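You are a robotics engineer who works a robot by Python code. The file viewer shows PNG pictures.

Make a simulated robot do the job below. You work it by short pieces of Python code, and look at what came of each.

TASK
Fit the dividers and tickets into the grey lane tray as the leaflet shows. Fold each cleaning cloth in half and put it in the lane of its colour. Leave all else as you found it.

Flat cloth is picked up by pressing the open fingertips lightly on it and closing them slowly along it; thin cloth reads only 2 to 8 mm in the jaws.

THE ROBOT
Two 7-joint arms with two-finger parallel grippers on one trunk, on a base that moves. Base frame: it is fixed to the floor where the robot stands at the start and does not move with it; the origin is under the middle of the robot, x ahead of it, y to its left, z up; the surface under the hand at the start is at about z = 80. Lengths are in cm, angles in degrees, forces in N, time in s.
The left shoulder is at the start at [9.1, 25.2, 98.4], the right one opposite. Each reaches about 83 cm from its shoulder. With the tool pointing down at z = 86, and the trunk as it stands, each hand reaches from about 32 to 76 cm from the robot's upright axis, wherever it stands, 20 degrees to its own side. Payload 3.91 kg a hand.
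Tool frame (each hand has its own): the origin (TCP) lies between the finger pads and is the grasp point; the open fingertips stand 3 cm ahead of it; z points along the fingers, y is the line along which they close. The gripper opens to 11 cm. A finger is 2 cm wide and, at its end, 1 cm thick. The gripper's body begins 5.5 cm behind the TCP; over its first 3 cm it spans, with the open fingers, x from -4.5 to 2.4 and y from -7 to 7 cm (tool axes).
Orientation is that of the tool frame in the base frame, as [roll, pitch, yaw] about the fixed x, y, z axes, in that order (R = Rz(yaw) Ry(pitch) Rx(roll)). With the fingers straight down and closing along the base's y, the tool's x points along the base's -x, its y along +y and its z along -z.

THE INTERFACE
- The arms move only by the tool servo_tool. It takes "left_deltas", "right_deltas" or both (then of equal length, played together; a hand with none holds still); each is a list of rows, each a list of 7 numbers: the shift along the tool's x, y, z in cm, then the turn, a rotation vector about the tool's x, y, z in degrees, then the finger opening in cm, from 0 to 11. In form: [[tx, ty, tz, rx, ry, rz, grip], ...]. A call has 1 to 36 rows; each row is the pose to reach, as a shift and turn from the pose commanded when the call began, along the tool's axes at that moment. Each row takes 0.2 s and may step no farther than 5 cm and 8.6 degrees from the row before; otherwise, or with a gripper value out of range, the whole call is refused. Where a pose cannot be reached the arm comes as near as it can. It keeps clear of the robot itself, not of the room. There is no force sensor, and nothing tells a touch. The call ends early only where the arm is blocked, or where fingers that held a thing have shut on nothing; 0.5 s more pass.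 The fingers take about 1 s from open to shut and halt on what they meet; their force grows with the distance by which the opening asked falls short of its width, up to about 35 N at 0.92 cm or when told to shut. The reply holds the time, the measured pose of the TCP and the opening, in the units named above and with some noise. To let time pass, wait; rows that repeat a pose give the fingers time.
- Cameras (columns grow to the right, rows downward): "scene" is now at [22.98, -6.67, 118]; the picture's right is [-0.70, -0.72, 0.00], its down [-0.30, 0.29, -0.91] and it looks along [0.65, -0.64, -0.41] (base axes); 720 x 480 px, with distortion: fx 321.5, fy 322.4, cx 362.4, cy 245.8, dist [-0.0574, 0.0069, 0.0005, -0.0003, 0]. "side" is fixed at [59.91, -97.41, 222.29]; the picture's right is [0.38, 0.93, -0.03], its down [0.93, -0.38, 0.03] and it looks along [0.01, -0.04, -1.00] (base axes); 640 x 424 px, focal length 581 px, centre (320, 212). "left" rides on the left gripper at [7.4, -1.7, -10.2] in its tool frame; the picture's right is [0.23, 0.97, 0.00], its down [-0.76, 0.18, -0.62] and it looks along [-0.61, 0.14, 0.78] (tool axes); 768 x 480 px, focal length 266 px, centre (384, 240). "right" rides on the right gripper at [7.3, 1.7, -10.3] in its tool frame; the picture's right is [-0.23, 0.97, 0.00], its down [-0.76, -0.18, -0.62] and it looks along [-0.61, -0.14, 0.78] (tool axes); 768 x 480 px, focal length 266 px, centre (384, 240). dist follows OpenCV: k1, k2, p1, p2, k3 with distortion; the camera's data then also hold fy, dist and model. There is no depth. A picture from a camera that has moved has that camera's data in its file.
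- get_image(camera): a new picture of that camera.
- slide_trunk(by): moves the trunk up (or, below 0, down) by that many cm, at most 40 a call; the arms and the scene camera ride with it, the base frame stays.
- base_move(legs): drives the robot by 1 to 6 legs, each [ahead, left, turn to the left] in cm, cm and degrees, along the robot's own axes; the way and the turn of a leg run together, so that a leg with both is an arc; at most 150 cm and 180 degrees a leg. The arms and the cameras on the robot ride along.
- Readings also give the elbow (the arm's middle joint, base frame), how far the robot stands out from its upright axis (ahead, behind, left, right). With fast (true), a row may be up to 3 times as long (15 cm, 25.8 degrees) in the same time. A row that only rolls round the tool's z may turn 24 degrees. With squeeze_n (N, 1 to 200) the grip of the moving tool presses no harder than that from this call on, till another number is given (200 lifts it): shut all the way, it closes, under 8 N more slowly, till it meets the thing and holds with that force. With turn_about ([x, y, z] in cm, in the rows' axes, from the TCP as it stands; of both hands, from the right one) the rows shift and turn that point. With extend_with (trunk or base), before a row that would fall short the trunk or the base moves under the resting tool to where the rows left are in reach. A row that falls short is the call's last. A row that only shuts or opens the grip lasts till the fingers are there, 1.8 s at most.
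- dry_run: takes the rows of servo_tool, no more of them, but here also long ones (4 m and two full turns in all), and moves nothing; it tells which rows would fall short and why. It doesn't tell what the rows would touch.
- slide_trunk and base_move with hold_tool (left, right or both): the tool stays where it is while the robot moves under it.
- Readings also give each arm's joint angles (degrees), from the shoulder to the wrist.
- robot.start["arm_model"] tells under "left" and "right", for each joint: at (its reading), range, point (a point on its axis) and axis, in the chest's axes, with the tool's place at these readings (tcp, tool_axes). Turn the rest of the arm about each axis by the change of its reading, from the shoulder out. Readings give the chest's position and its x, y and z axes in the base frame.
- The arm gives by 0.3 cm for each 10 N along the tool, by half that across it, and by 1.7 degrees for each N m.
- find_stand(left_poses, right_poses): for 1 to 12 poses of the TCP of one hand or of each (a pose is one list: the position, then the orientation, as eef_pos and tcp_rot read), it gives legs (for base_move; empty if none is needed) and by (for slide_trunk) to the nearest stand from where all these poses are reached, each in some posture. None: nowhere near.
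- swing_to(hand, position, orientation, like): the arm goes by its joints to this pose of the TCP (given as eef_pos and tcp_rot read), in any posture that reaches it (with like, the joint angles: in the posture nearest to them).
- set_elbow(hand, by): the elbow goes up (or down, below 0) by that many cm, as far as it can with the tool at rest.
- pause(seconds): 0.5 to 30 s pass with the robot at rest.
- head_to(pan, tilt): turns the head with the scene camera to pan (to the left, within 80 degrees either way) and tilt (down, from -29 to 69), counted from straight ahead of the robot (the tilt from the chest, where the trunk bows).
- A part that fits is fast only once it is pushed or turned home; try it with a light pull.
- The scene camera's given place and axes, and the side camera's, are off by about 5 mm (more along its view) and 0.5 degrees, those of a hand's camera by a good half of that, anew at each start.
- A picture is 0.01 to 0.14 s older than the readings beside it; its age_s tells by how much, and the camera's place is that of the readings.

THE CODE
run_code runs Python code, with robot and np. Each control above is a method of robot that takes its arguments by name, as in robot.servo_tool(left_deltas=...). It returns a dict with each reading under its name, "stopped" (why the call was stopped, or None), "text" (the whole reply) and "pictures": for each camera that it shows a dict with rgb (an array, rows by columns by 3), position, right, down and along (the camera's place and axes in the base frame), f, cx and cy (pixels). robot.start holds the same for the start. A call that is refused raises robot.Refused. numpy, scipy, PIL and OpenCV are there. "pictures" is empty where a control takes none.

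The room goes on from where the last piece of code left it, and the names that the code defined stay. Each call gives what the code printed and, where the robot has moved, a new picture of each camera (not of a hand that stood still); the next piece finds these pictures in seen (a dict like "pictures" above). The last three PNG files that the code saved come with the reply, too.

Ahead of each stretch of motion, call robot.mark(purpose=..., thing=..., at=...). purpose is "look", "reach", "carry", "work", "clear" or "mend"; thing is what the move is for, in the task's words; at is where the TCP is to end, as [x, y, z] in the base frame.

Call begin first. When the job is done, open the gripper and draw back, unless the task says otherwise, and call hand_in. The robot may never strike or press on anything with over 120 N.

Request:
begin()

```text
The code runs in /workdir/runs/start0.
clock: 0.0
left_eef_pos: [49.98, -0.31, 98.24]
left_tcp_rot: [-179.7, -0.3, 180.0]
left_width: 11.0
left_joint angles: [152.2, 10.5, -91.2, 83.5, 115.0, -95.9, 74.1]
left_elbow: [39.11, 28.31, 112.69]
right_eef_pos: [32.94, -49.59, 107.88]
right_tcp_rot: [179.8, 0.3, 179.7]
right_width: 11.0
right_joint angles: [60.4, 133.3, -8.3, 103.4, 133.8, -98.3, 4.6]
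right_elbow: [2.69, -49.71, 120.22]
trunk travel left (down, up): [-24.3, 27.1]
robot x, y, heading: [0.05, 0.11, -0.2]
stands out: [54.0, 32.0, 34.0, 58.0]
chest position: [7.49, -0.01, 99.63]
chest axes: [[0.8029, 0.0, -0.596], [0.0, 1.0, 0.0], [0.596, 0.0, 0.8029]]
head pan, tilt: [-44.3, 24.4]
at 0 s; pictures: scene, right, left, side
```

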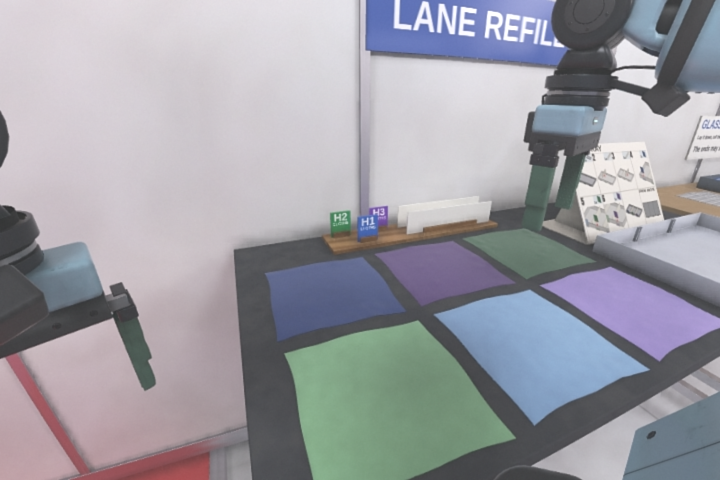

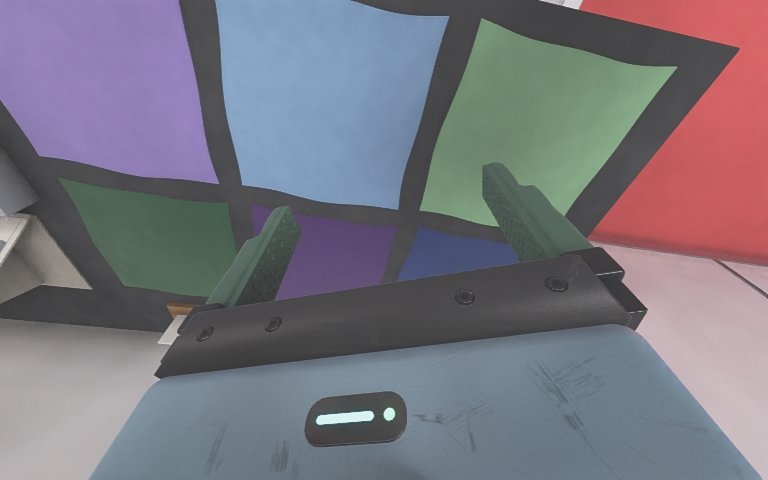

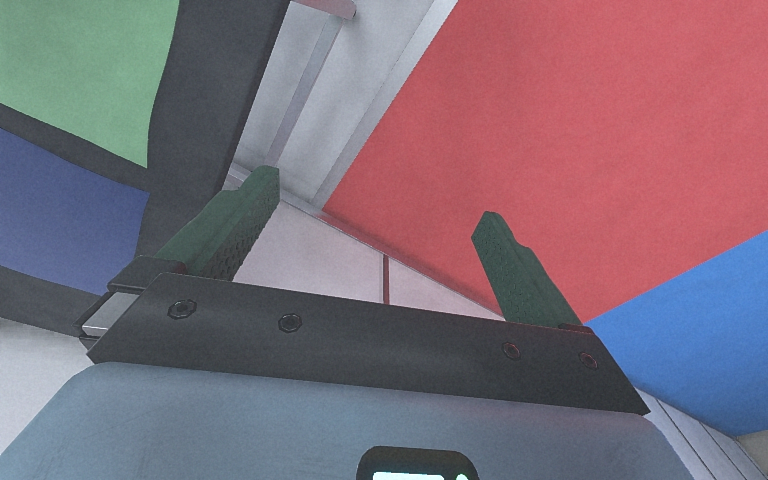

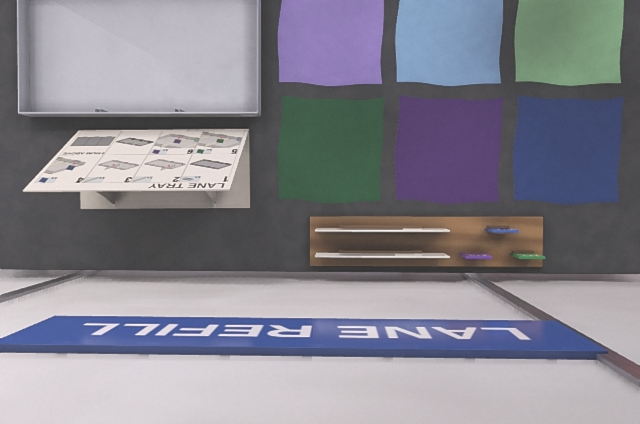

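```python
from PIL import Image
import cv2, json
print(robot.start.keys())
for k,v in robot.start['pictures'].items():
    print(k,{kk:(vv if kk!='rgb' else vv.shape) for kk,vv in v.items()})
print(robot.start['arm_model'])
def save(p,name,crop=None,s=1,rot=0):
    im=Image.fromarray(np.asarray(p['rgb'] if isinstance(p,dict) else p).astype(np.uint8))
    if crop: im=im.crop(crop)
    if s!=1: im=im.resize((int(im.width*s),int(im.height*s)),Image.LANCZOS)
    if rot: im=im.rotate(rot,expand=True)
    im.save(name)
P=robot.start['pictures']
save(P['side'],'a.png',(0,100,280,220),5,180)
save(P['scene'],'b.png',(520,120,720,300),5)
save(P['side'],'c.png',(290,190,570,290),5,180)
```

```text
dict_keys(['stopped', 'text', 'clock', 'left_eef_pos', 'left_tcp_rot', 'left_width', 'left_joint angles', 'left_elbow', 'right_eef_pos', 'right_tcp_rot', 'right_width', 'right_joint angles', 'right_elbow', 'trunk travel left (down, up)', 'robot x, y, heading', 'stands out', 'chest position', 'chest axes', 'head pan, tilt', 'pictures', 'arm_model'])
scene {'position': array([ 22.98,  -6.67, 118.  ]), 'right': array([-0.6981, -0.716 ,  0.    ]), 'down': array([-0.296 ,  0.2886, -0.9105]), 'along': array([ 0.6519, -0.6356, -0.4134]), 'f': 321.5, 'cx': 362.4, 'cy': 245.8, 'fy': 322.4, 'dist': array([-0.0574,  0.0069,  0.0005, -0.0003,  0.    ]), 'model': 'radial', 'age_s': 0.044, 'rgb': (480, 720, 3)}
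right {'position': array([ 25.6 , -47.81, 118.11]), 'right': array([0.2342, 0.9722, 0.0058]), 'down': array([ 0.7579, -0.1863,  0.6253]), 'along': array([ 0.6089, -0.142 , -0.7804]), 'f': 266.5, 'cx': 384.0, 'cy': 240.0, 'age_s': 0.044, 'rgb': (480, 768, 3)}
left {'position': array([ 42.82,  -1.98, 108.51]), 'right': array([-0.2246,  0.9744, -0.0031]), 'down': array([0.7656, 0.1785, 0.618 ]), 'along': array([ 0.6028,  0.1364, -0.7862]), 'f': 266.5, 'cx': 384.0, 'cy': 240.0, 'age_s': 0.039, 'rgb': (480, 768, 3)}
side {'position': array([ 59.91, -97.41, 222.29]), 'right': array([ 0.3786,  0.925 , -0.0311]), 'down': array([ 0.9255, -0.3778,  0.0275]), 'along': array([ 0.0137, -0.0392, -0.9991]), 'f': 581.2, 'cx': 320.0, 'cy': 212.0, 'age_s': 0.052, 'rgb': (424, 640, 3)}
{'left': {'at': [152.16, 10.47, -91.25, 83.53, 115.04, -95.86, 74.1], 'range': [[-66.0, 170.0], [-23.0, 147.0], [-147.0, 147.0], [2.0, 144.0], [-164.0, 164.0], [-115.0, 115.0], [-172.0, 172.0]], 'point': [[2.0, 18.2, 0.0], [2.0, 25.2, 0.0], [6.58, 27.01, 8.68], [17.59, 28.3, 29.39], [20.45, 19.77, 34.36], [23.7, -0.2, 39.54], [26.95, -0.24, 35.11]], 'axis': [[0.0, -1.0, 0.0], [-0.8843, 0.0, 0.467], [-0.4592, -0.1818, -0.8695], [0.8822, 0.0214, -0.4704], [-0.1552, 0.9563, -0.2476], [-0.7762, -0.2731, -0.5683], [-0.5921, 0.0058, 0.8059]], 'slides': [False, False, False, False, False, False, False], 'tcp': [34.95, -0.31, 24.23], 'tool_axes': [[-0.8059, 0.0008, -0.5921], [0.0041, 1.0, -0.0042], [0.5921, -0.0058, -0.8059]]}, 'right': {'at': [60.4, 133.33, -8.25, 103.43, 133.76, -98.34, 4.58], 'range': [[-66.0, 170.0], [-23.0, 147.0], [-147.0, 147.0], [2.0, 144.0], [-164.0, 164.0], [-115.0, 115.0], [-172.0, 172.0]], 'point': [[2.0, -18.2, 0.0], [2.0, -25.2, 0.0], [-3.96, -32.46, 3.38], [-16.12, -49.7, 13.71], [-10.55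, -51.17, 22.22], [4.12, -49.65, 37.01], [7.42, -49.62, 32.61]], 'axis': [[0.0, -1.0, 0.0], [-0.4939, 0.0, -0.8695], [-0.5967, -0.7274, 0.3389], [-0.555, 0.6792, 0.4803], [0.7023, 0.0731, 0.7081], [0.0619, -0.9972, 0.0416], [0.5998, 0.0039, -0.8001]], 'slides': [False, False, False, False, False, False, False], 'tcp': [15.51, -49.57, 21.81], 'tool_axes': [[-0.8001, 0.0054, -0.5998], [0.002, 1.0, 0.0063], [0.5998, 0.0039, -0.8001]]}}
at 0 s; pictures: a.png, b.png, c.png
```

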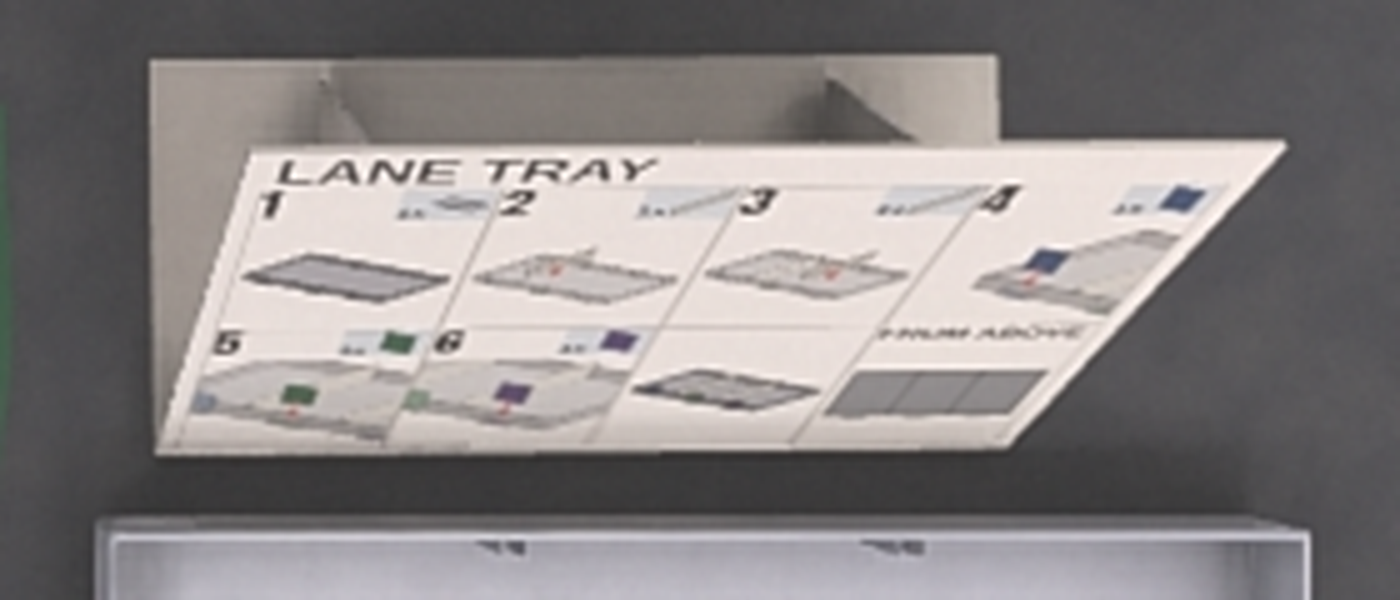

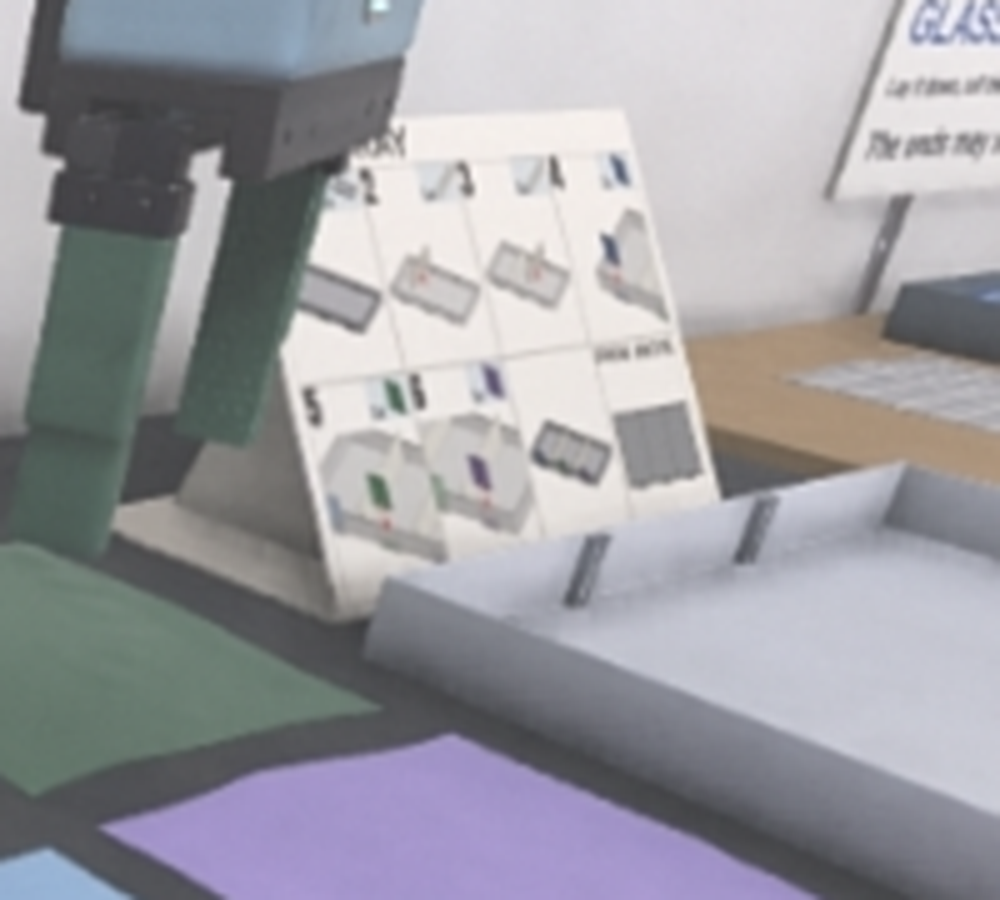

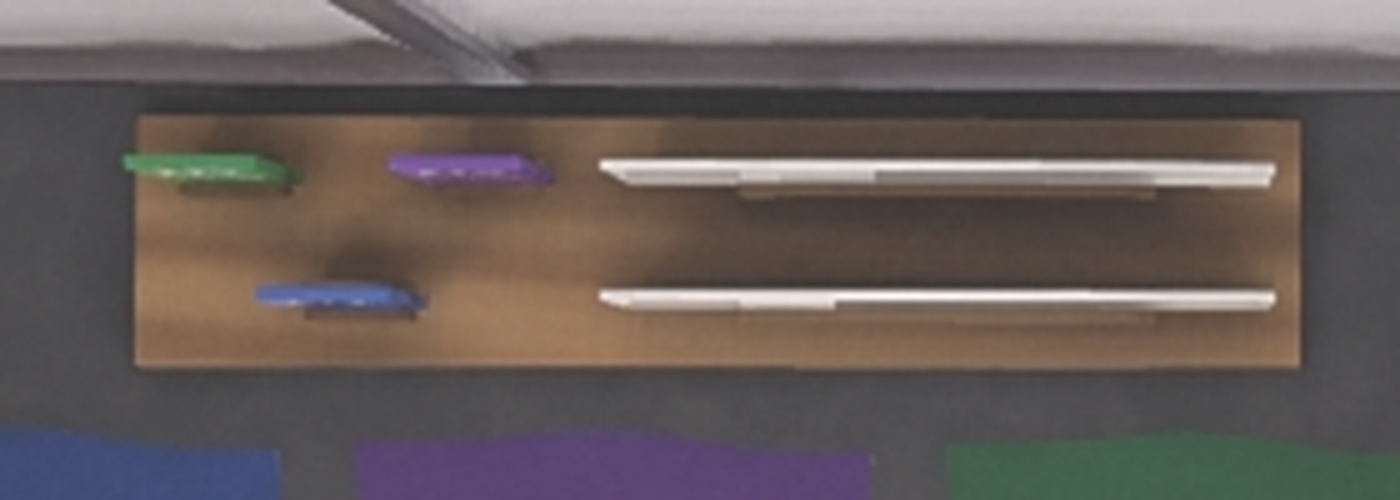

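```python
from scipy.spatial.transform import Rotation as Rot
np.set_printoptions(precision=2,suppress=True,linewidth=150)
def ray(p,uv):
    uv=np.array(uv,float)
    fx=p['f']; fy=p.get('fy',fx)
    if 'dist' in p and p['dist'] is not None:
        K=np.array([[fx,0,p['cx']],[0,fy,p['cy']],[0,0,1.]])
        x,y=cv2.undistortPointsIter(uv.reshape(1,1,2),K,np.array(p['dist'],float),None,None,(3,50,1e-9))[0,0]
    else:
        x=(uv[0]-p['cx'])/fx; y=(uv[1]-p['cy'])/fy
    d=np.array(p['along'])+x*np.array(p['right'])+y*np.array(p['down'])
    return np.array(p['position'],float),d/np.linalg.norm(d)
def onz(p,uv,z=80):
    o,d=ray(p,uv); return o+d*(z-o[2])/d[2]
def proj(p,X):
    X=np.atleast_2d(np.array(X,float))-np.array(p['position'])
    z=X@np.array(p['along']); x=X@np.array(p['right'])/z; y=X@np.array(p['down'])/z
    fx=p['f']; fy=p.get('fy',fx)
    if 'dist' in p and p['dist'] is not None:
        k1,k2,p1,p2,k3=p['dist']; r2=x*x+y*y
        g=1+k1*r2+k2*r2**2+k3*r2**3
        x,y=x*g+2*p1*x*y+p2*(r2+2*x*x), y*g+p1*(r2+2*y*y)+2*p2*x*y
    return np.stack([fx*x+p['cx'],fy*y+p['cy']],-1).squeeze()
def tri(*obs):
    A=np.zeros((3,3));b=np.zeros(3);R=[]
    for p,uv in obs:
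        o,d=ray(p,uv);M=np.eye(3)-np.outer(d,d);A+=M;b+=M@o;R.append((o,M))
    X=np.linalg.solve(A,b)
    return X,[round(float(np.linalg.norm(M@(X-o))),2) for o,M in R]
S=P['side'];C=P['scene'];Rr=P['right']
for name,a,b in [('dblue far left',(617,203),(265,273)),('dblue near left',(623,96),(278,341)),('dblue near right',(516,96),(407,310)),('lgreen far right',(516,81),(418,321)),('lblue far right',(397,81),(530,290)),('rack near left',(542,217),(333,252)),('dgreen near right',(278,96),(595,262))]:
    print(name,tri((S,a),(C,b)),onz(S,a),onz(C,b))
print('table back',onz(S,(0,268)),onz(S,(640,274)))
print('table corner near-left',onz(Rr,(739,48)),onz(Rr,(560,3)), 'far left',onz(C,(234,250)))
print('tray',onz(S,(18,112),85),onz(S,(259,113),85),onz(S,(259,0),85))
print('cloth', onz(Rr,(677,67)),onz(Rr,(482,18)),onz(Rr,(448,16)))
```

```text
dblue far left (array([ 86.67, -36.35,  80.88]), [0.14, 0.14]) [ 86.93 -35.85  80.  ] [ 88.   -37.12  80.  ]
dblue near left (array([ 63.42, -25.93,  81.21]), [0.2, 0.2]) [ 63.58 -25.14  80.  ] [ 64.54 -26.66  80.  ]
dblue near right (array([ 53.87, -48.91,  80.89]), [0.0, 0.0]) [ 53.83 -48.61  80.  ] [ 54.62 -49.93  80.  ]
lgreen far right (array([ 50.44, -47.65,  80.86]), [0.13, 0.13]) [ 50.49 -47.28  80.  ] [ 50.94 -48.65  80.  ]
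lblue far right (array([ 39.58, -73.8 ,  80.8 ]), [0.04, 0.04]) [ 39.51 -73.66  80.  ] [ 39.89 -75.26  80.  ]
rack near left (array([ 82.96, -54.24,  81.67]), [0.1, 0.1]) [ 83.32 -53.65  80.  ] [ 85.6  -56.45  80.  ]
dgreen near right (array([  32.15, -101.69,   80.23]), [0.35, 0.35]) [  31.75 -101.76   80.  ] [  32.53 -102.02   80.  ]
table back [  44.57 -182.39   80.  ] [104.97 -37.06  80.  ]
table corner near-left [37.28 -7.7  80.  ] [ 28.16 -28.77  80.  ] far left [106.01 -37.35  80.  ]
tray [  12.33 -160.63   85.  ] [  34.71 -107.28   85.  ] [ 10.28 -97.2   85.  ]
cloth [ 37.69 -13.97  80.  ] [ 27.47 -36.94  80.  ] [ 26.42 -40.56  80.  ]
at 0 s; pictures: none, as the robot has not moved
```

```python
TH=np.radians(-22.6)
U=np.array([np.cos(TH),np.sin(TH),0]);V=np.array([-np.sin(TH),np.cos(TH),0]);Z=np.array([0,0,1.])
RT=np.stack([U,V,Z],1)
def T(X): return np.array(X,float)@RT
def B(x): return RT@np.array(x,float)
for n,uv,z in [('div near L',(449,230),88),('div near R',(316,230),88),('div far L',(449,256),88),('div far R',(316,256),88),('blue',(503,231),88),('green',(530,257),88),('purple',(478,257),88),('tray FL',(259,113),85),('tray FR',(18,112),85),('leaf TL',(230,190),105),('leaf BL',(249,129),80)]:
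    print(n,T(onz(S,uv,z)))
save(C,'a.png',(310,180,510,270),7)
def rpy(R): return Rot.from_matrix(R).as_euler('xyz',degrees=True)
def Rm(r): return Rot.from_euler('xyz',r,degrees=True).as_matrix()
R0=Rm([180,0,180])
def Rt(yaw=0,tilt=0,roll=0):
    # table-frame: fingers down, closing along v; yaw about z; tilt: fingertips lean toward +u (about table v axis)
    return RT@Rot.from_euler('y',-tilt,degrees=True).as_matrix()@Rot.from_euler('x',roll,degrees=True).as_matrix()@Rot.from_euler('z',yaw,degrees=True).as_matrix()@R0
print(Rt(0,30)[:,2],U)
for yaw in (90,-90):
  for tilt in (0,30):
    pose=list(B([106,-57,88]))+list(rpy(Rt(yaw,tilt)))
    for hand in ('left','right'):
        try:
            r=robot.find_stand(**{hand+'_poses':[pose]})
            print(yaw,tilt,hand,r['text'] if isinstance(r,dict) else r)
        except Exception as e: print(e)
```

```text
div near L [100.41 -41.37  88.  ]
div near R [100.64 -71.96  88.  ]
div far L [106.4 -41.3  88. ]
div far R [106.68 -71.93  88.  ]
blue [100.54 -29.07  88.  ]
green [106.46 -22.85  88.  ]
purple [106.57 -34.68  88.  ]
tray FL [ 73.27 -85.71  85.  ]
tray FR [  73.12 -143.56   85.  ]
leaf TL [ 91.66 -88.82 105.  ]
leaf BL [ 76.47 -88.84  80.  ]
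[ 0.46 -0.19 -0.87] [ 0.92 -0.38  0.  ]
90 0 left legs: [[0.0, -82.5, 0.0], [0.0, 0.0, -60.0]]
by: 20.0
90 0 right legs: [[15.0, -45.0, 0.0], [0.0, 0.0, 15.0]]
by: 20.0
90 30 left legs: [[0.0, -75.0, 0.0], [0.0, 0.0, -60.0]]
by: 20.0
90 30 right legs: [[15.0, -52.5, 0.0]]
by: 20.0
-90 0 left legs: [[0.0, -82.5, 0.0], [0.0, 0.0, -60.0]]
by: 20.0
-90 0 right legs: [[15.0, -45.0, 0.0], [0.0, 0.0, 15.0]]
by: 20.0
-90 30 left legs: [[0.0, -75.0, 0.0], [0.0, 0.0, -60.0]]
by: 20.0
-90 30 right legs: [[15.0, -52.5, 0.0]]
by: 20.0
at 0 s; pictures: scene, side, a.png
```

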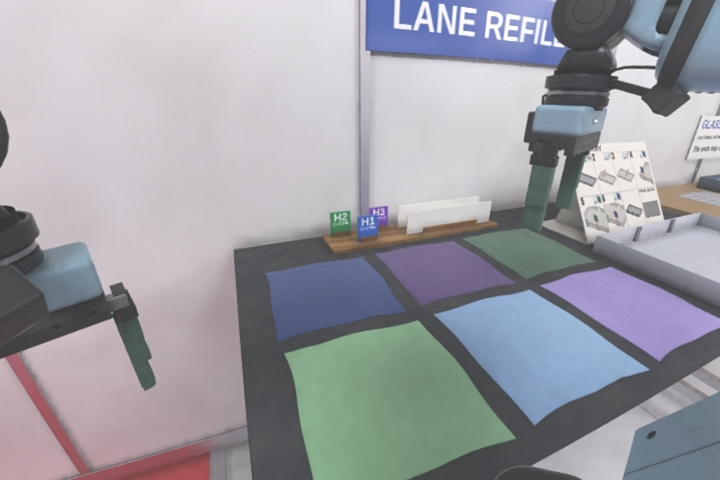

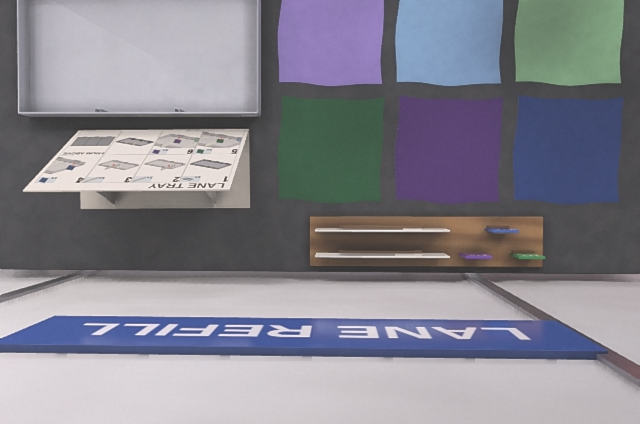

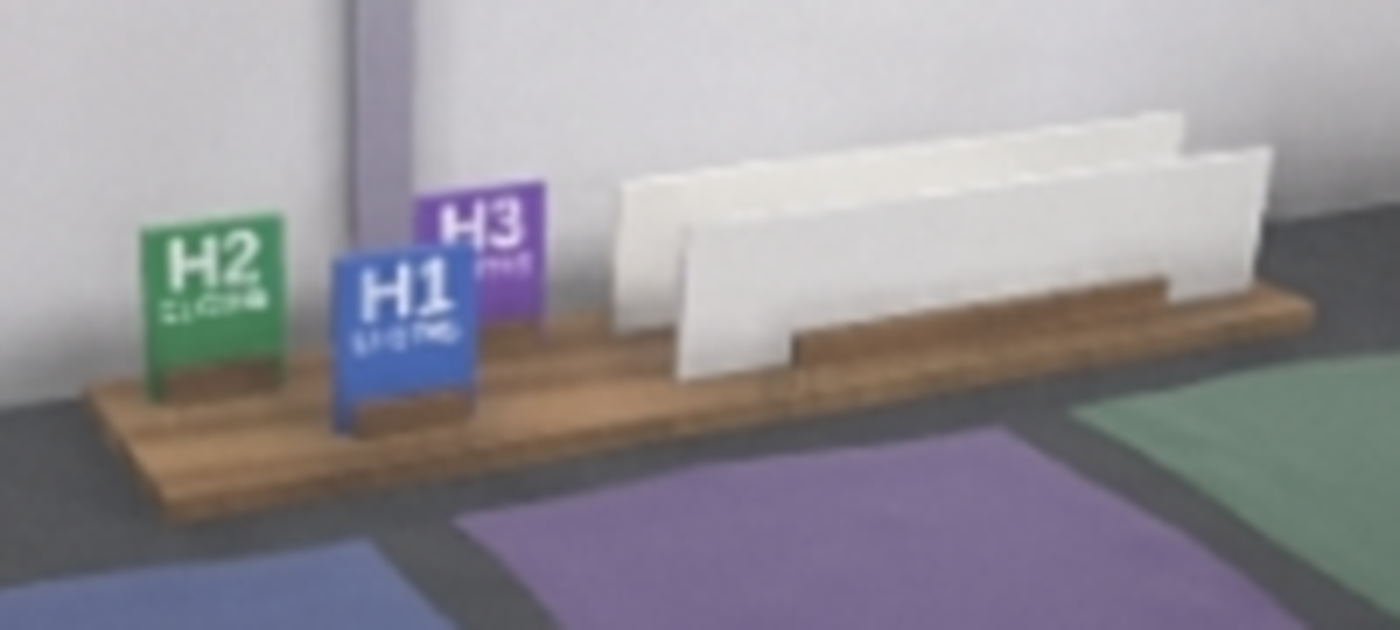

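```python
robot.mark(purpose="look",thing="lane tray and the table's front",at=[32.9,-49.6,107.9])
r=robot.head_to(pan=-78,tilt=50)
print(r['text'])
C2=r['pictures']['scene']
save(C2,'a.png',None,2)
```

```text
clock: 1.4
left_eef_pos: [49.98, -0.3, 98.24]
left_tcp_rot: [-179.7, -0.3, 180.0]
left_width: 11.0
left_joint angles: [152.2, 10.5, -91.3, 83.5, 115.0, -95.9, 74.1]
left_elbow: [39.11, 28.31, 112.69]
right_eef_pos: [32.94, -49.59, 107.88]
right_tcp_rot: [179.8, 0.3, 179.7]
right_width: 11.0
right_joint angles: [60.4, 133.3, -8.3, 103.4, 133.8, -98.3, 4.6]
right_elbow: [2.69, -49.71, 120.22]
trunk travel left (down, up): [-24.3, 27.1]
robot x, y, heading: [0.05, 0.11, -0.2]
stands out: [54.0, 32.0, 34.0, 58.0]
chest position: [7.49, -0.01, 99.63]
chest axes: [[0.803, 0.0, -0.596], [0.0, 1.0, 0.0], [0.596, 0.0, 0.803]]
head pan, tilt: [-77.9, 50.1]
Traceback (most recent call last):
  File "code4", line 5, in <module>
    C2=r['pictures']['scene']
       ~~~~~~~~~~~~~^^^^^^^^^
KeyError: 'scene'
at 1 s; pictures: scene, side
```

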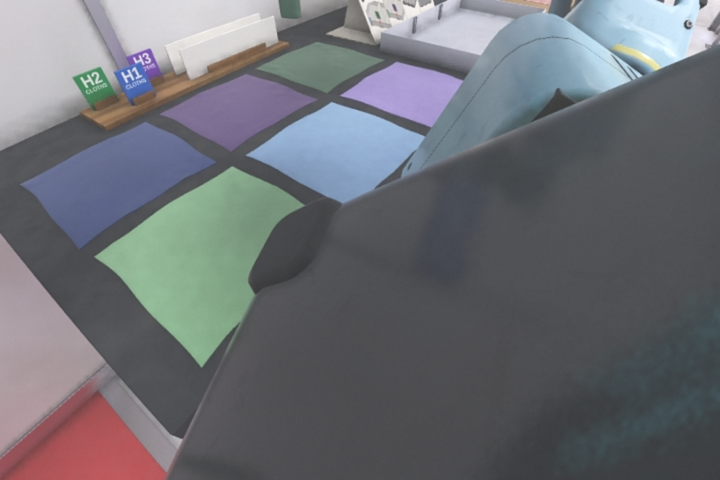

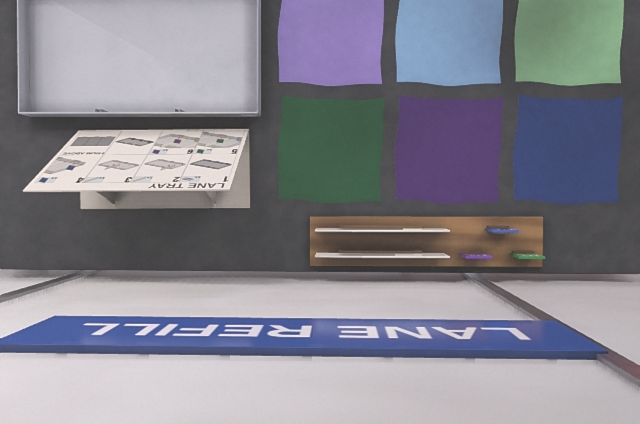

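```python
C2=seen['scene']
print({k:v for k,v in C2.items() if k!='rgb'})
print(r.keys())
L0=P['left']
save(L0,'a.png',(200,0,500,240),4)
save(C,'b.png',(540,330,720,480),5)
print('left cam: table edge',T(onz(L0,(290,0))),T(onz(L0,(222,190))))
for uv in [(355,12),(337,15),(268,165),(450,0),(315,205),(458,0),(323,210),(500,315)]:
    print(uv,T(onz(L0,uv,0)),T(onz(L0,uv,15)))
for uv in [(640,400),(665,425),(700,375),(720,385),(600,460)]:
    print(uv,T(onz(C,uv,0)),T(onz(C,uv,15)),T(onz(C,uv,80)))
```

```text
{'position': array([ 17.79,  -7.75, 114.02]), 'right': array([-0.98, -0.21,  0.  ]), 'down': array([-0.16,  0.75, -0.64]), 'along': array([ 0.13, -0.63, -0.77]), 'f': 321.5, 'cx': 362.4, 'cy': 245.8, 'fy': 322.4, 'dist': array([-0.06,  0.01,  0.  , -0.  ,  0.  ]), 'model': 'radial', 'age_s': 0.029}
dict_keys(['stopped', 'text', 'clock', 'left_eef_pos', 'left_tcp_rot', 'left_width', 'left_joint angles', 'left_elbow', 'right_eef_pos', 'right_tcp_rot', 'right_width', 'right_joint angles', 'right_elbow', 'trunk travel left (down, up)', 'robot x, y, heading', 'stands out', 'chest position', 'chest axes', 'head pan, tilt', 'pictures'])
left cam: table edge [43.15  7.35 80.  ] [63.66  7.57 80.  ]
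(355, 12) [42.06  4.42  0.  ] [41.81  5.83 15.  ]
(337, 15) [45.93  0.24  0.  ] [45.15  2.23 15.  ]
(268, 165) [105.68   0.41   0.  ] [96.64  2.38 15.  ]
(450, 0) [22.95 26.39  0.  ] [25.35 24.76 15.  ]
(315, 205) [111.78  25.49   0.  ] [101.9   23.99  15.  ]
(458, 0) [21.54 28.36  0.  ] [24.13 26.46 15.  ]
(323, 210) [112.05  29.83   0.  ] [102.13  27.72  15.  ]
(500, 315) [116.41 163.3    0.  ] [105.89 142.75  15.  ]
(640, 400) [  66.29 -147.02    0.  ] [  60.88 -127.99   15.  ] [ 37.47 -45.53  80.  ]
(665, 425) [  54.15 -143.48    0.  ] [  50.29 -124.9    15.  ] [ 33.56 -44.39  80.  ]
(700, 375) [  62.5  -190.82    0.  ] [  57.58 -166.22   15.  ] [ 36.25 -59.64  80.  ]
(720, 385) [  54.95 -192.28    0.  ] [  50.99 -167.5    15.  ] [ 33.82 -60.11  80.  ]
(600, 460) [  55.99 -104.47    0.  ] [ 51.89 -90.85  15.  ] [ 34.15 -31.83  80.  ]
at 1 s; pictures: a.png, b.png
```

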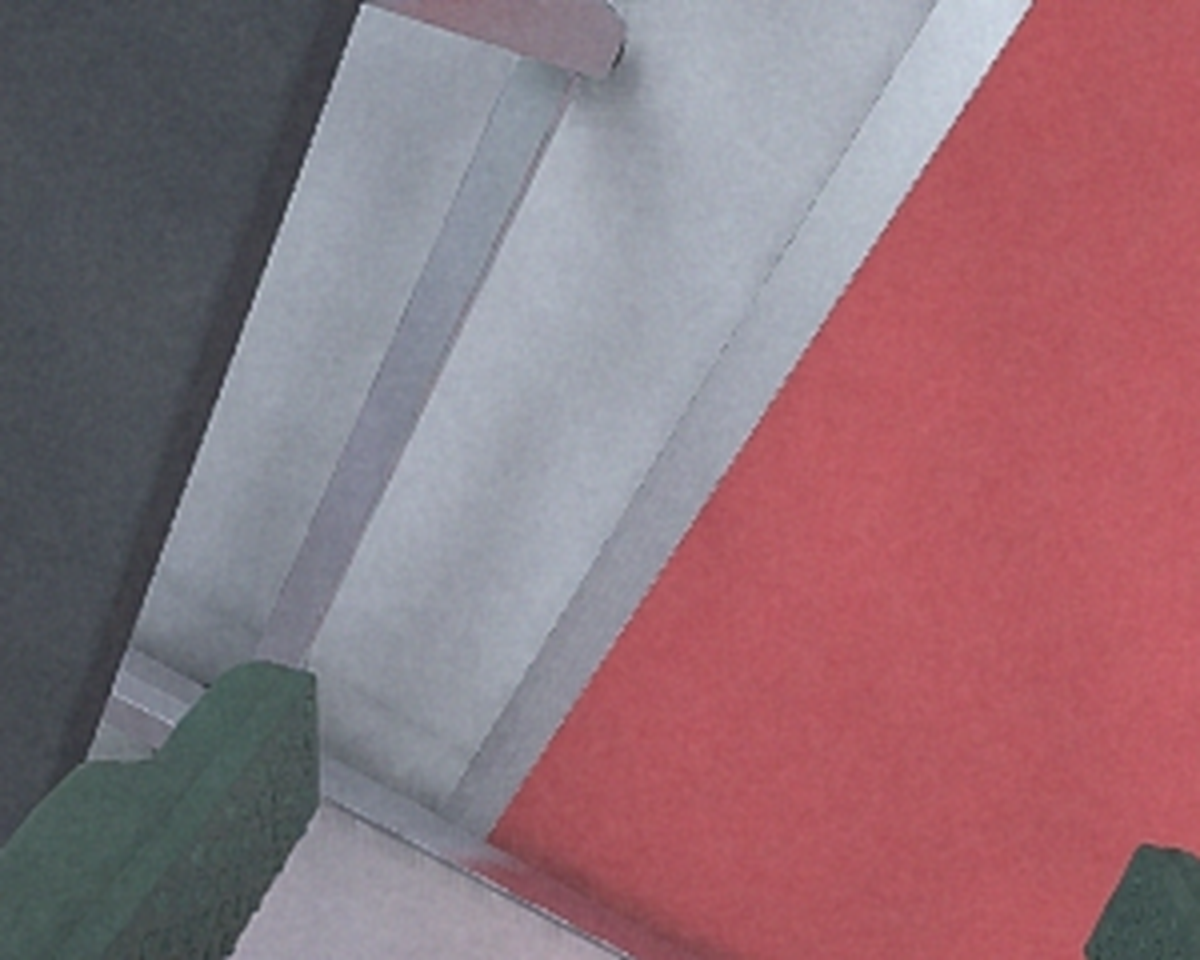

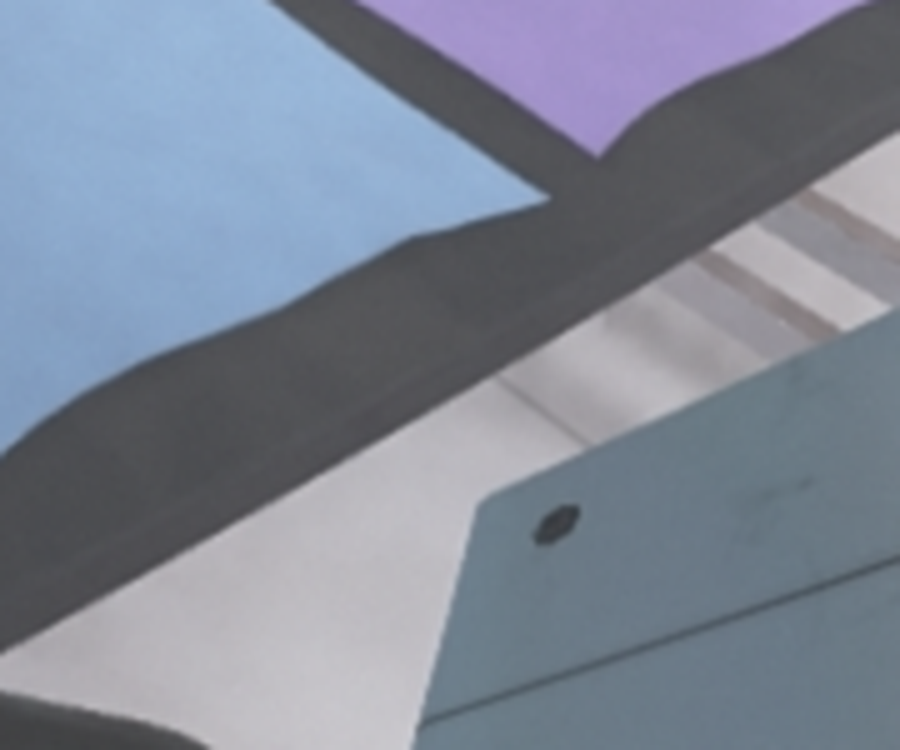

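```python
def legs_end(legs,st=(0.05,0.11,-0.2)):
    x,y,h=st
    for a,l,t in legs:
        hh=np.radians(h)
        x+=a*np.cos(hh)-l*np.sin(hh); y+=a*np.sin(hh)+l*np.cos(hh); h+=t
    return np.r_[T([x,y,0])[:2],h+22.6]
for u,tilt in [(80,0),(90,0),(100,0),(106,0),(106,20),(106,45),(115,0),(125,0),(140,0),(170,0)]:
    pose=list(B([u,-57,88]))+list(rpy(Rt(90,tilt)))
    for hand in ('left','right'):
        try:
            r=robot.find_stand(**{hand+'_poses':[pose]})
            print(u,tilt,hand,r['text'].replace('\n',' '), legs_end(r['legs']) if r.get('legs') is not None else None)
        except Exception as e: print(u,tilt,hand,e)
```

```text
80 0 left legs: [[7.5, -60.0, 0.0], [0.0, 0.0, -30.0]] by: 10.0 [ 29.8  -52.49  -7.6 ]
80 0 right legs: [[7.5, -22.5, 0.0]] by: 0.0 [ 15.51 -17.82  22.4 ]
90 0 left legs: [[0.0, -75.0, 0.0], [0.0, 0.0, -30.0]] by: 10.0 [ 28.58 -69.22  -7.6 ]
90 0 right legs: [[7.5, -37.5, 0.0]] by: 0.0 [ 21.23 -31.69  22.4 ]
100 0 left legs: [[0.0, -82.5, 0.0], [0.0, 0.0, -60.0]] by: 20.0 [ 31.44 -76.15 -37.6 ]
100 0 right legs: [[15.0, -45.0, 0.0], [0.0, 0.0, 15.0]] by: 20.0 [ 31.02 -35.77  37.4 ]
106 0 left legs: [[0.0, -82.5, 0.0], [0.0, 0.0, -60.0]] by: 20.0 [ 31.44 -76.15 -37.6 ]
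106 0 right legs: [[15.0, -45.0, 0.0], [0.0, 0.0, 15.0]] by: 20.0 [ 31.02 -35.77  37.4 ]
106 20 left legs: [[0.0, -82.5, 0.0], [0.0, 0.0, -60.0]] by: 20.0 [ 31.44 -76.15 -37.6 ]
106 20 right legs: [[15.0, -45.0, 0.0], [0.0, 0.0, 15.0]] by: 20.0 [ 31.02 -35.77  37.4 ]
106 45 left legs: [[0.0, -60.0, 0.0], [0.0, 0.0, -60.0]] by: 10.0 [ 22.87 -55.35 -37.6 ]
106 45 right legs: [[7.5, -37.5, 0.0], [0.0, 0.0, 15.0]] by: 10.0 [ 21.23 -31.69  37.4 ]
115 0 left legs: None by: None None
115 0 right legs: None by: None None
125 0 left legs: None by: None None
125 0 right legs: None by: None None
140 0 left legs: None by: None None
140 0 right legs: None by: None None
170 0 left legs: None by: None None
170 0 right legs: None by: None None
at 1 s; pictures: scene, side
```

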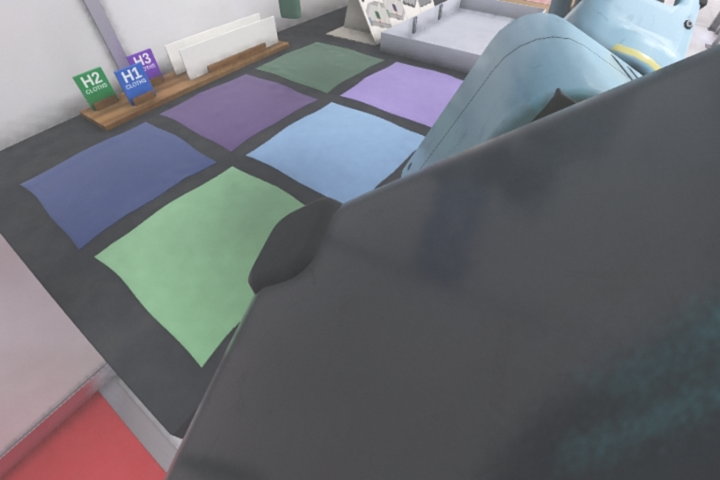

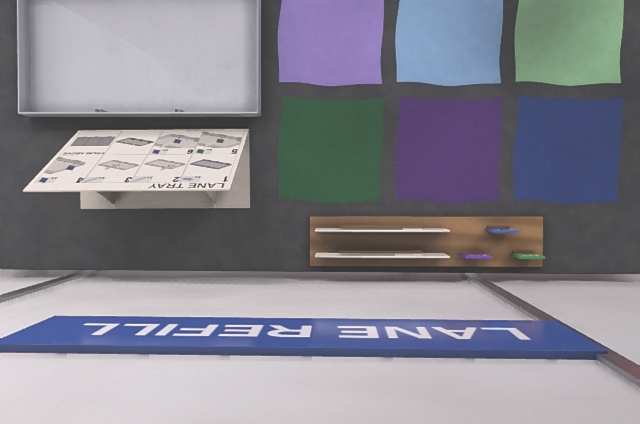

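```python
ST=robot.start
def upd(r,show=True):
    global ST
    ST=r
    if show: brief()
    return r
def brief():
    r=ST
    x,y,h=r['robot x, y, heading']
    print('t',r['clock'],'stopped',r['stopped'],'base uvh',np.r_[T([x,y,0])[:2],h+22.6],'chest',T(r['chest position']),'out',r['stands out'],'trunk',r['trunk travel left (down, up)'])
    for hnd in ('left','right'):
        R=RT.T@Rm(r[hnd+'_tcp_rot'])
        print(' ',hnd,T(r[hnd+'_eef_pos']),'z',R[:,2],'y',R[:,1],'w',r[hnd+'_width'],'q',r[hnd+'_joint angles'],'elb',T(r[hnd+'_elbow']))
def leg_to(u,v,h,st=None):
    x,y,h0=st if st is not None else ST['robot x, y, heading']
    tgt=B([u,v,0])[:2]; t=np.radians((h-22.6)-h0); a=np.radians(h0)
    d=np.array([[np.cos(a),np.sin(a)],[-np.sin(a),np.cos(a)]])@(tgt-np.array([x,y]))
    if abs(t)>1e-4:
        M=np.array([[np.sin(t),-(1-np.cos(t))],[1-np.cos(t),np.sin(t)]])/t
        d=np.linalg.solve(M,d)
    return [float(d[0]),float(d[1]),float(np.degrees(t))]
robot.mark(purpose="reach",thing="dividers",at=list(B([100,-57,100])))
upd(robot.slide_trunk(by=20))
print(ST['chest axes'],ST['chest position'])
upd(robot.head_to(pan=-20,tilt=40),False)
lg=leg_to(10,-80,0);print(lg)
upd(robot.base_move(legs=[lg]))
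```

```text
t 4.4 stopped None base uvh [ 0.02  0.12 22.4 ] chest [  2.91   1.22 119.22] out [55.0, 28.0, 32.0, 61.0] trunk [-44.3, 7.1]
  left [ 46.36  18.9  118.07] z [-0.01 -0.01 -1.  ] y [-0.38  0.92 -0.01] w 11.0 q [118.9, 4.2, -66.2, 72.8, 90.7, -115.1, 70.2] elb [ 25.51  37.59 123.88]
  right [ 49.53 -33.13 127.75] z [ 0.01  0.   -1.  ] y [-0.38  0.92  0.  ] w 11.0 q [34.1, 121.0, 10.1, 97.9, 124.8, -106.3, 12.5] elb [ 24.33 -47.81 136.3 ]
[[0.9297, 0.0, -0.3682], [0.0, 1.0, 0.0], [0.3682, 0.0, 0.9297]] [3.16, 0.01, 119.22]
[-5.793292152786592, -81.05166368470029, -22.400000000000002]
t 13.5 stopped None base uvh [ 10.88 -80.88   0.4 ] chest [ 13.78 -80.72 119.21] out [55.0, 28.0, 32.0, 61.0] trunk [-44.3, 7.1]
  left [ 60.61 -80.62 118.21] z [-0.01 -0.01 -1.  ] y [-0.01  1.   -0.01] w 11.0 q [119.1, 4.2, -66.2, 72.9, 90.8, -115.2, 70.3] elb [ 48.29 -55.4  123.99]
  right [  44.02 -130.02  127.82] z [ 0.01  0.   -1.  ] y [-0.01  1.    0.  ] w 11.0 q [34.3, 121.1, 10.1, 97.9, 124.9, -106.4, 12.6] elb [  15.11 -134.08  136.32]
at 14 s; pictures: scene, right, left, side
```

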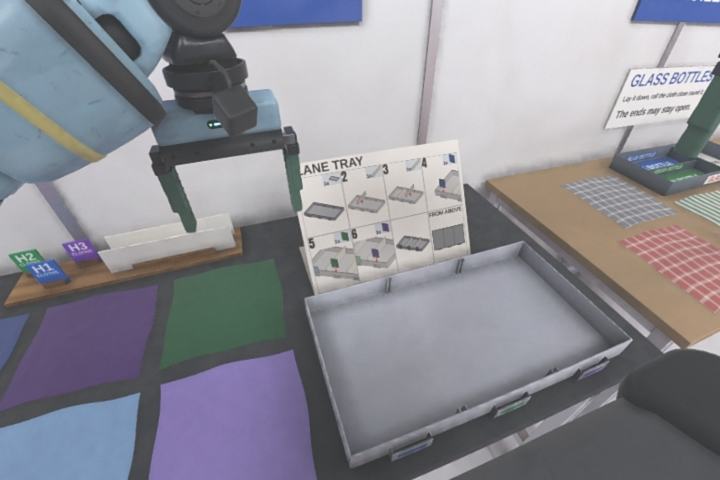

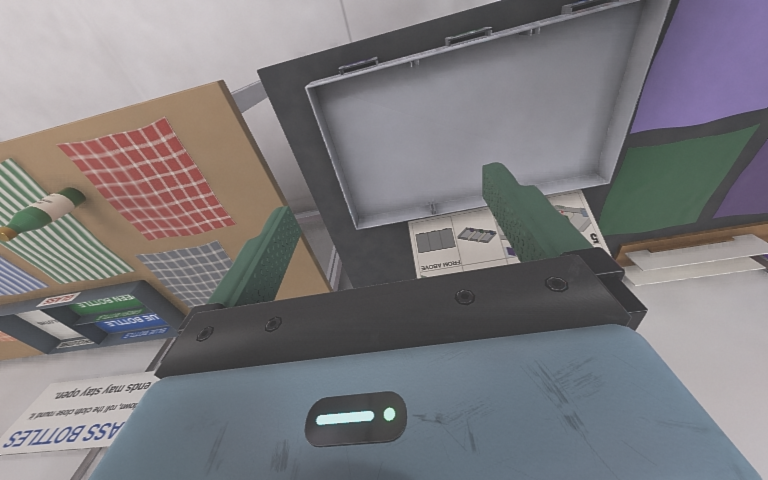

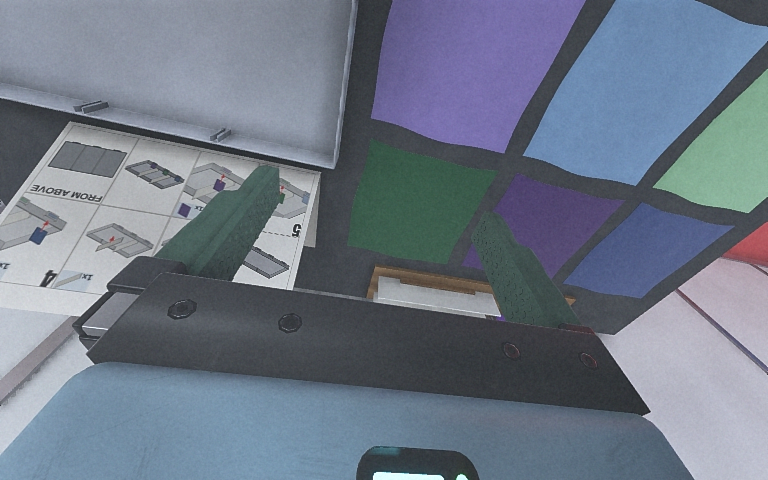

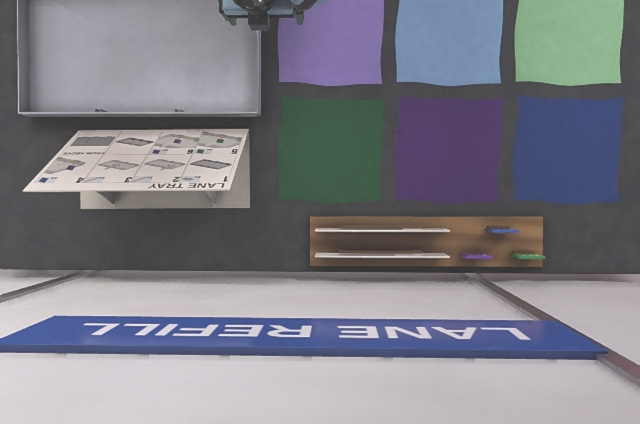

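```python
def grab(cam,n=4):
    acc=None;ps=[]
    for i in range(n):
        r=robot.get_image(camera=cam)
        p=r['pictures'][cam]; ps.append(p)
    q=dict(ps[-1]); q['rgb']=np.mean([p['rgb'].astype(float) for p in ps],0)
    for k in ('position','right','down','along'): q[k]=np.mean([p[k] for p in ps],0)
    return q
from PIL import ImageDraw
def zoom(p,name,crop,s=5,gain=None,marks=None,grid=True,rot=0):
    a=np.asarray(p['rgb'],float)
    x0,y0,x1,y1=crop
    x0=max(0,x0);y0=max(0,y0);x1=min(a.shape[1],x1);y1=min(a.shape[0],y1)
    a=a[y0:y1,x0:x1]
    if gain=='auto':
        lo,hi=np.percentile(a,[0.5,99.5]); a=(a-lo)/(hi-lo)*255
    a=cv2.resize(a.astype(np.float32),None,fx=s,fy=s,interpolation=cv2.INTER_CUBIC)
    im=Image.fromarray(np.clip(a,0,255).astype(np.uint8)); d=ImageDraw.Draw(im)
    if grid:
        st=10 if s>=5 else (20 if s>=2.5 else 50)
        for x in range((x0//st+1)*st,x1,st):
            X=(x-x0+.5)*s; d.line([X,0,X,8],fill=(255,255,0)); d.text((X-8,9),str(x),fill=(255,255,0))
        for y in range((y0//st+1)*st,y1,st):
            Y=(y-y0+.5)*s; d.line([0,Y,8,Y],fill=(255,255,0)); d.text((10,Y-5),str(y),fill=(255,255,0))
    if marks is not None:
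        for m in np.atleast_2d(marks):
            X=(m[0]-x0+.5)*s;Y=(m[1]-y0+.5)*s
            d.ellipse([X-2,Y-2,X+2,Y+2],fill=(255,0,0))
    if rot: im=im.rotate(rot,expand=True)
    im.save(name)
C3=grab('scene',6);L3=grab('left',6);R3=grab('right',6);S3=grab('side',8)
zoom(C3,'a.png',(290,130,490,300),6,grid=False)
zoom(C3,'b.png',(370,340,640,470),5,'auto')
zoom(L3,'c.png',(0,90,330,300),4,'auto',grid=False,rot=180)
```

```text
at 14 s; pictures: a.png, b.png, c.png
```

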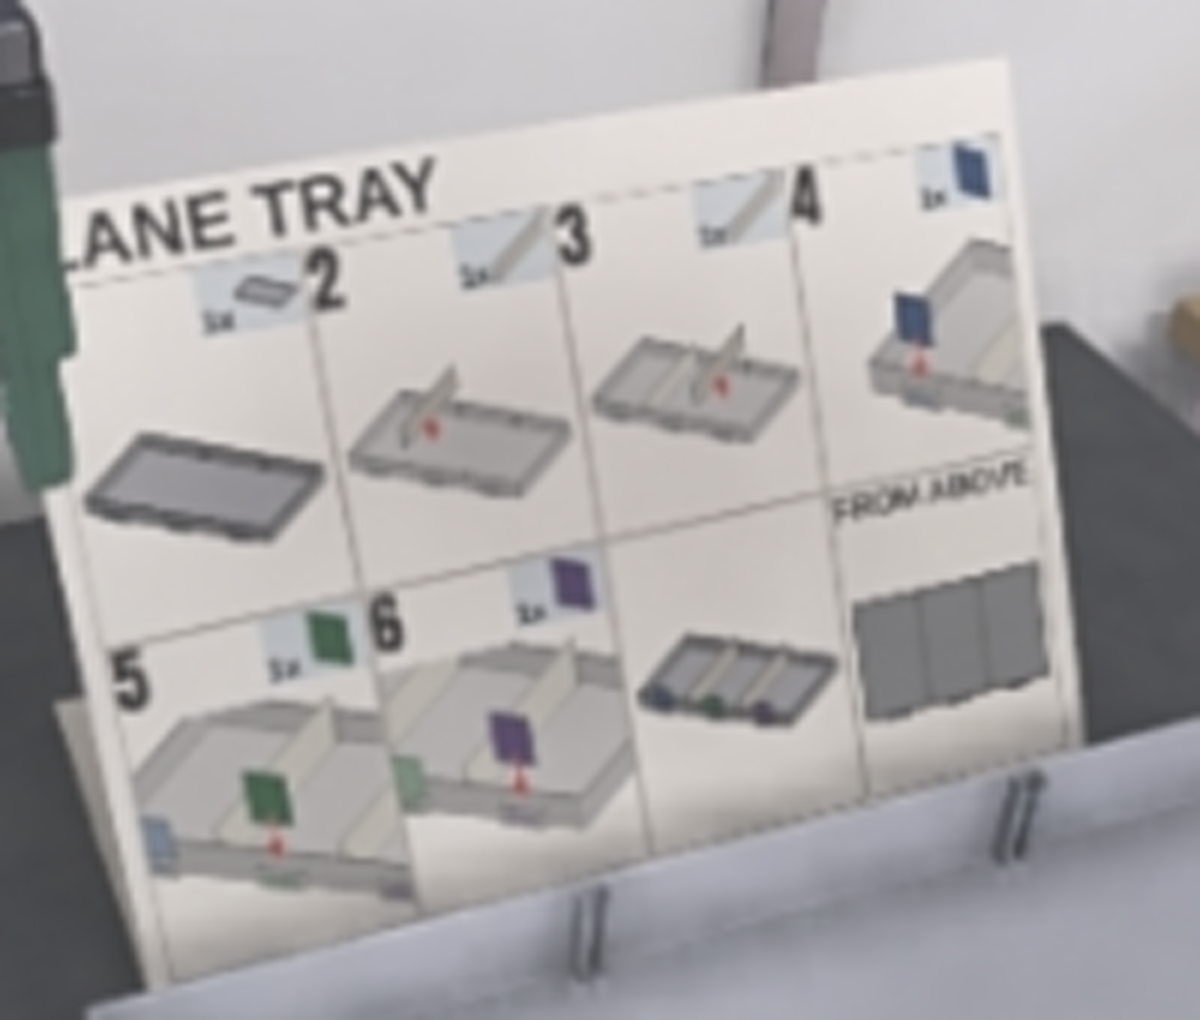

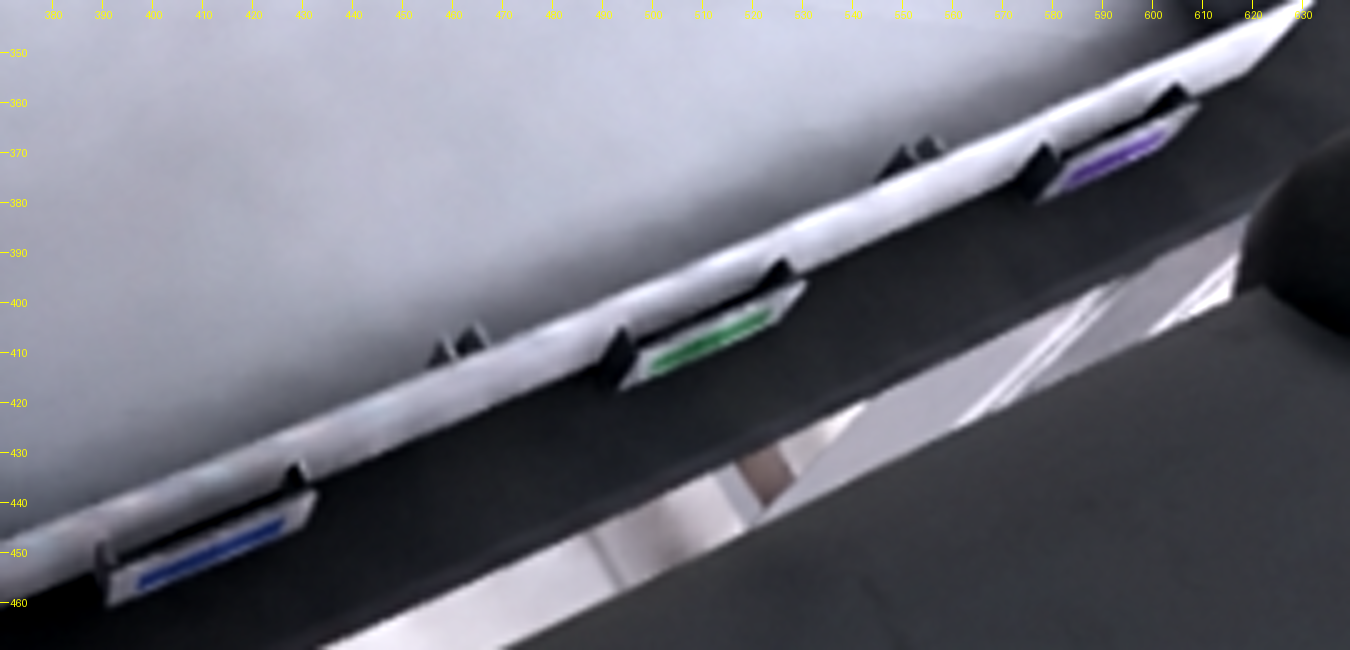

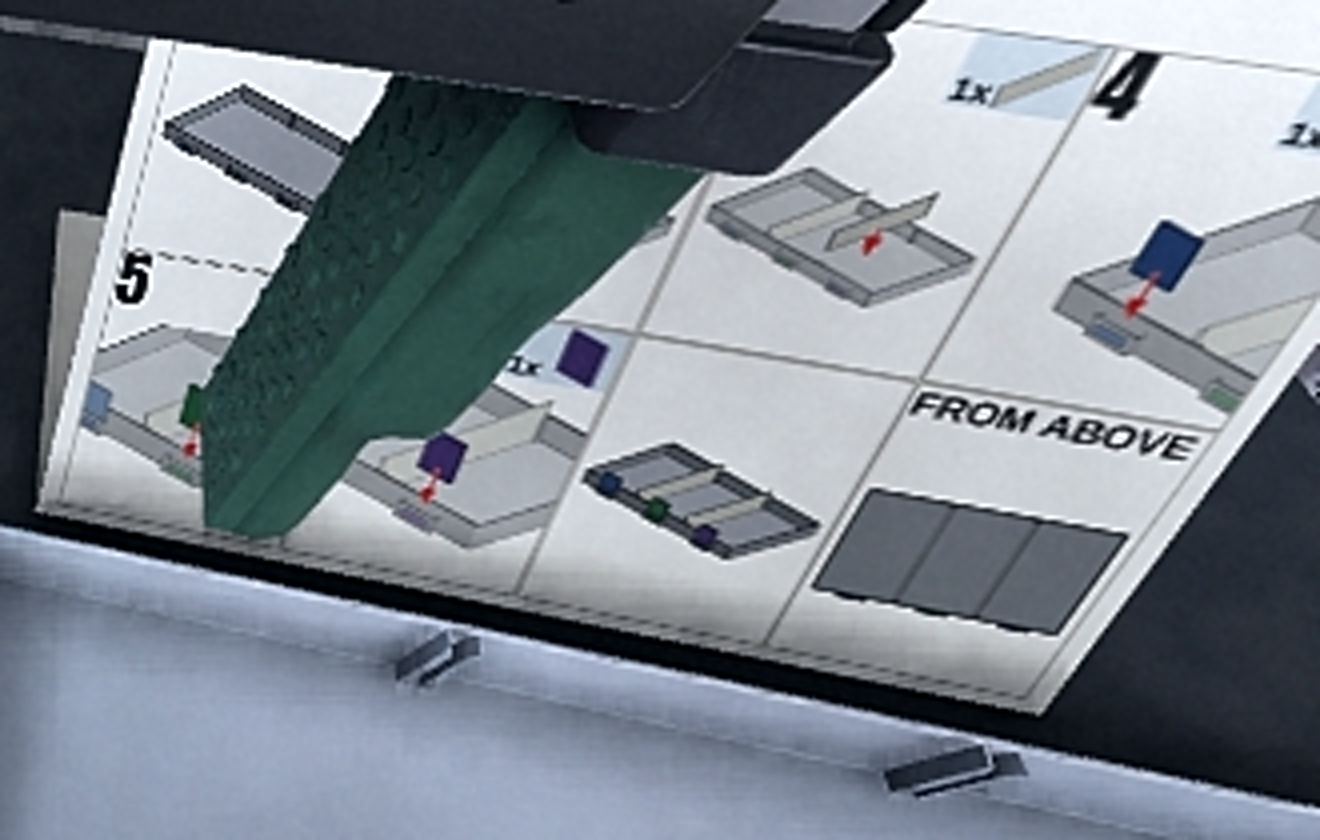

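```python
zoom(R3,'a.png',(295,0,665,110),4,'auto')
zoom(S3,'b.png',(5,85,275,125),5.5,'auto')
zoom(C3,'c.png',(0,200,260,315),5.5,'auto')
```

```text
at 14 s; pictures: a.png, b.png, c.png
```

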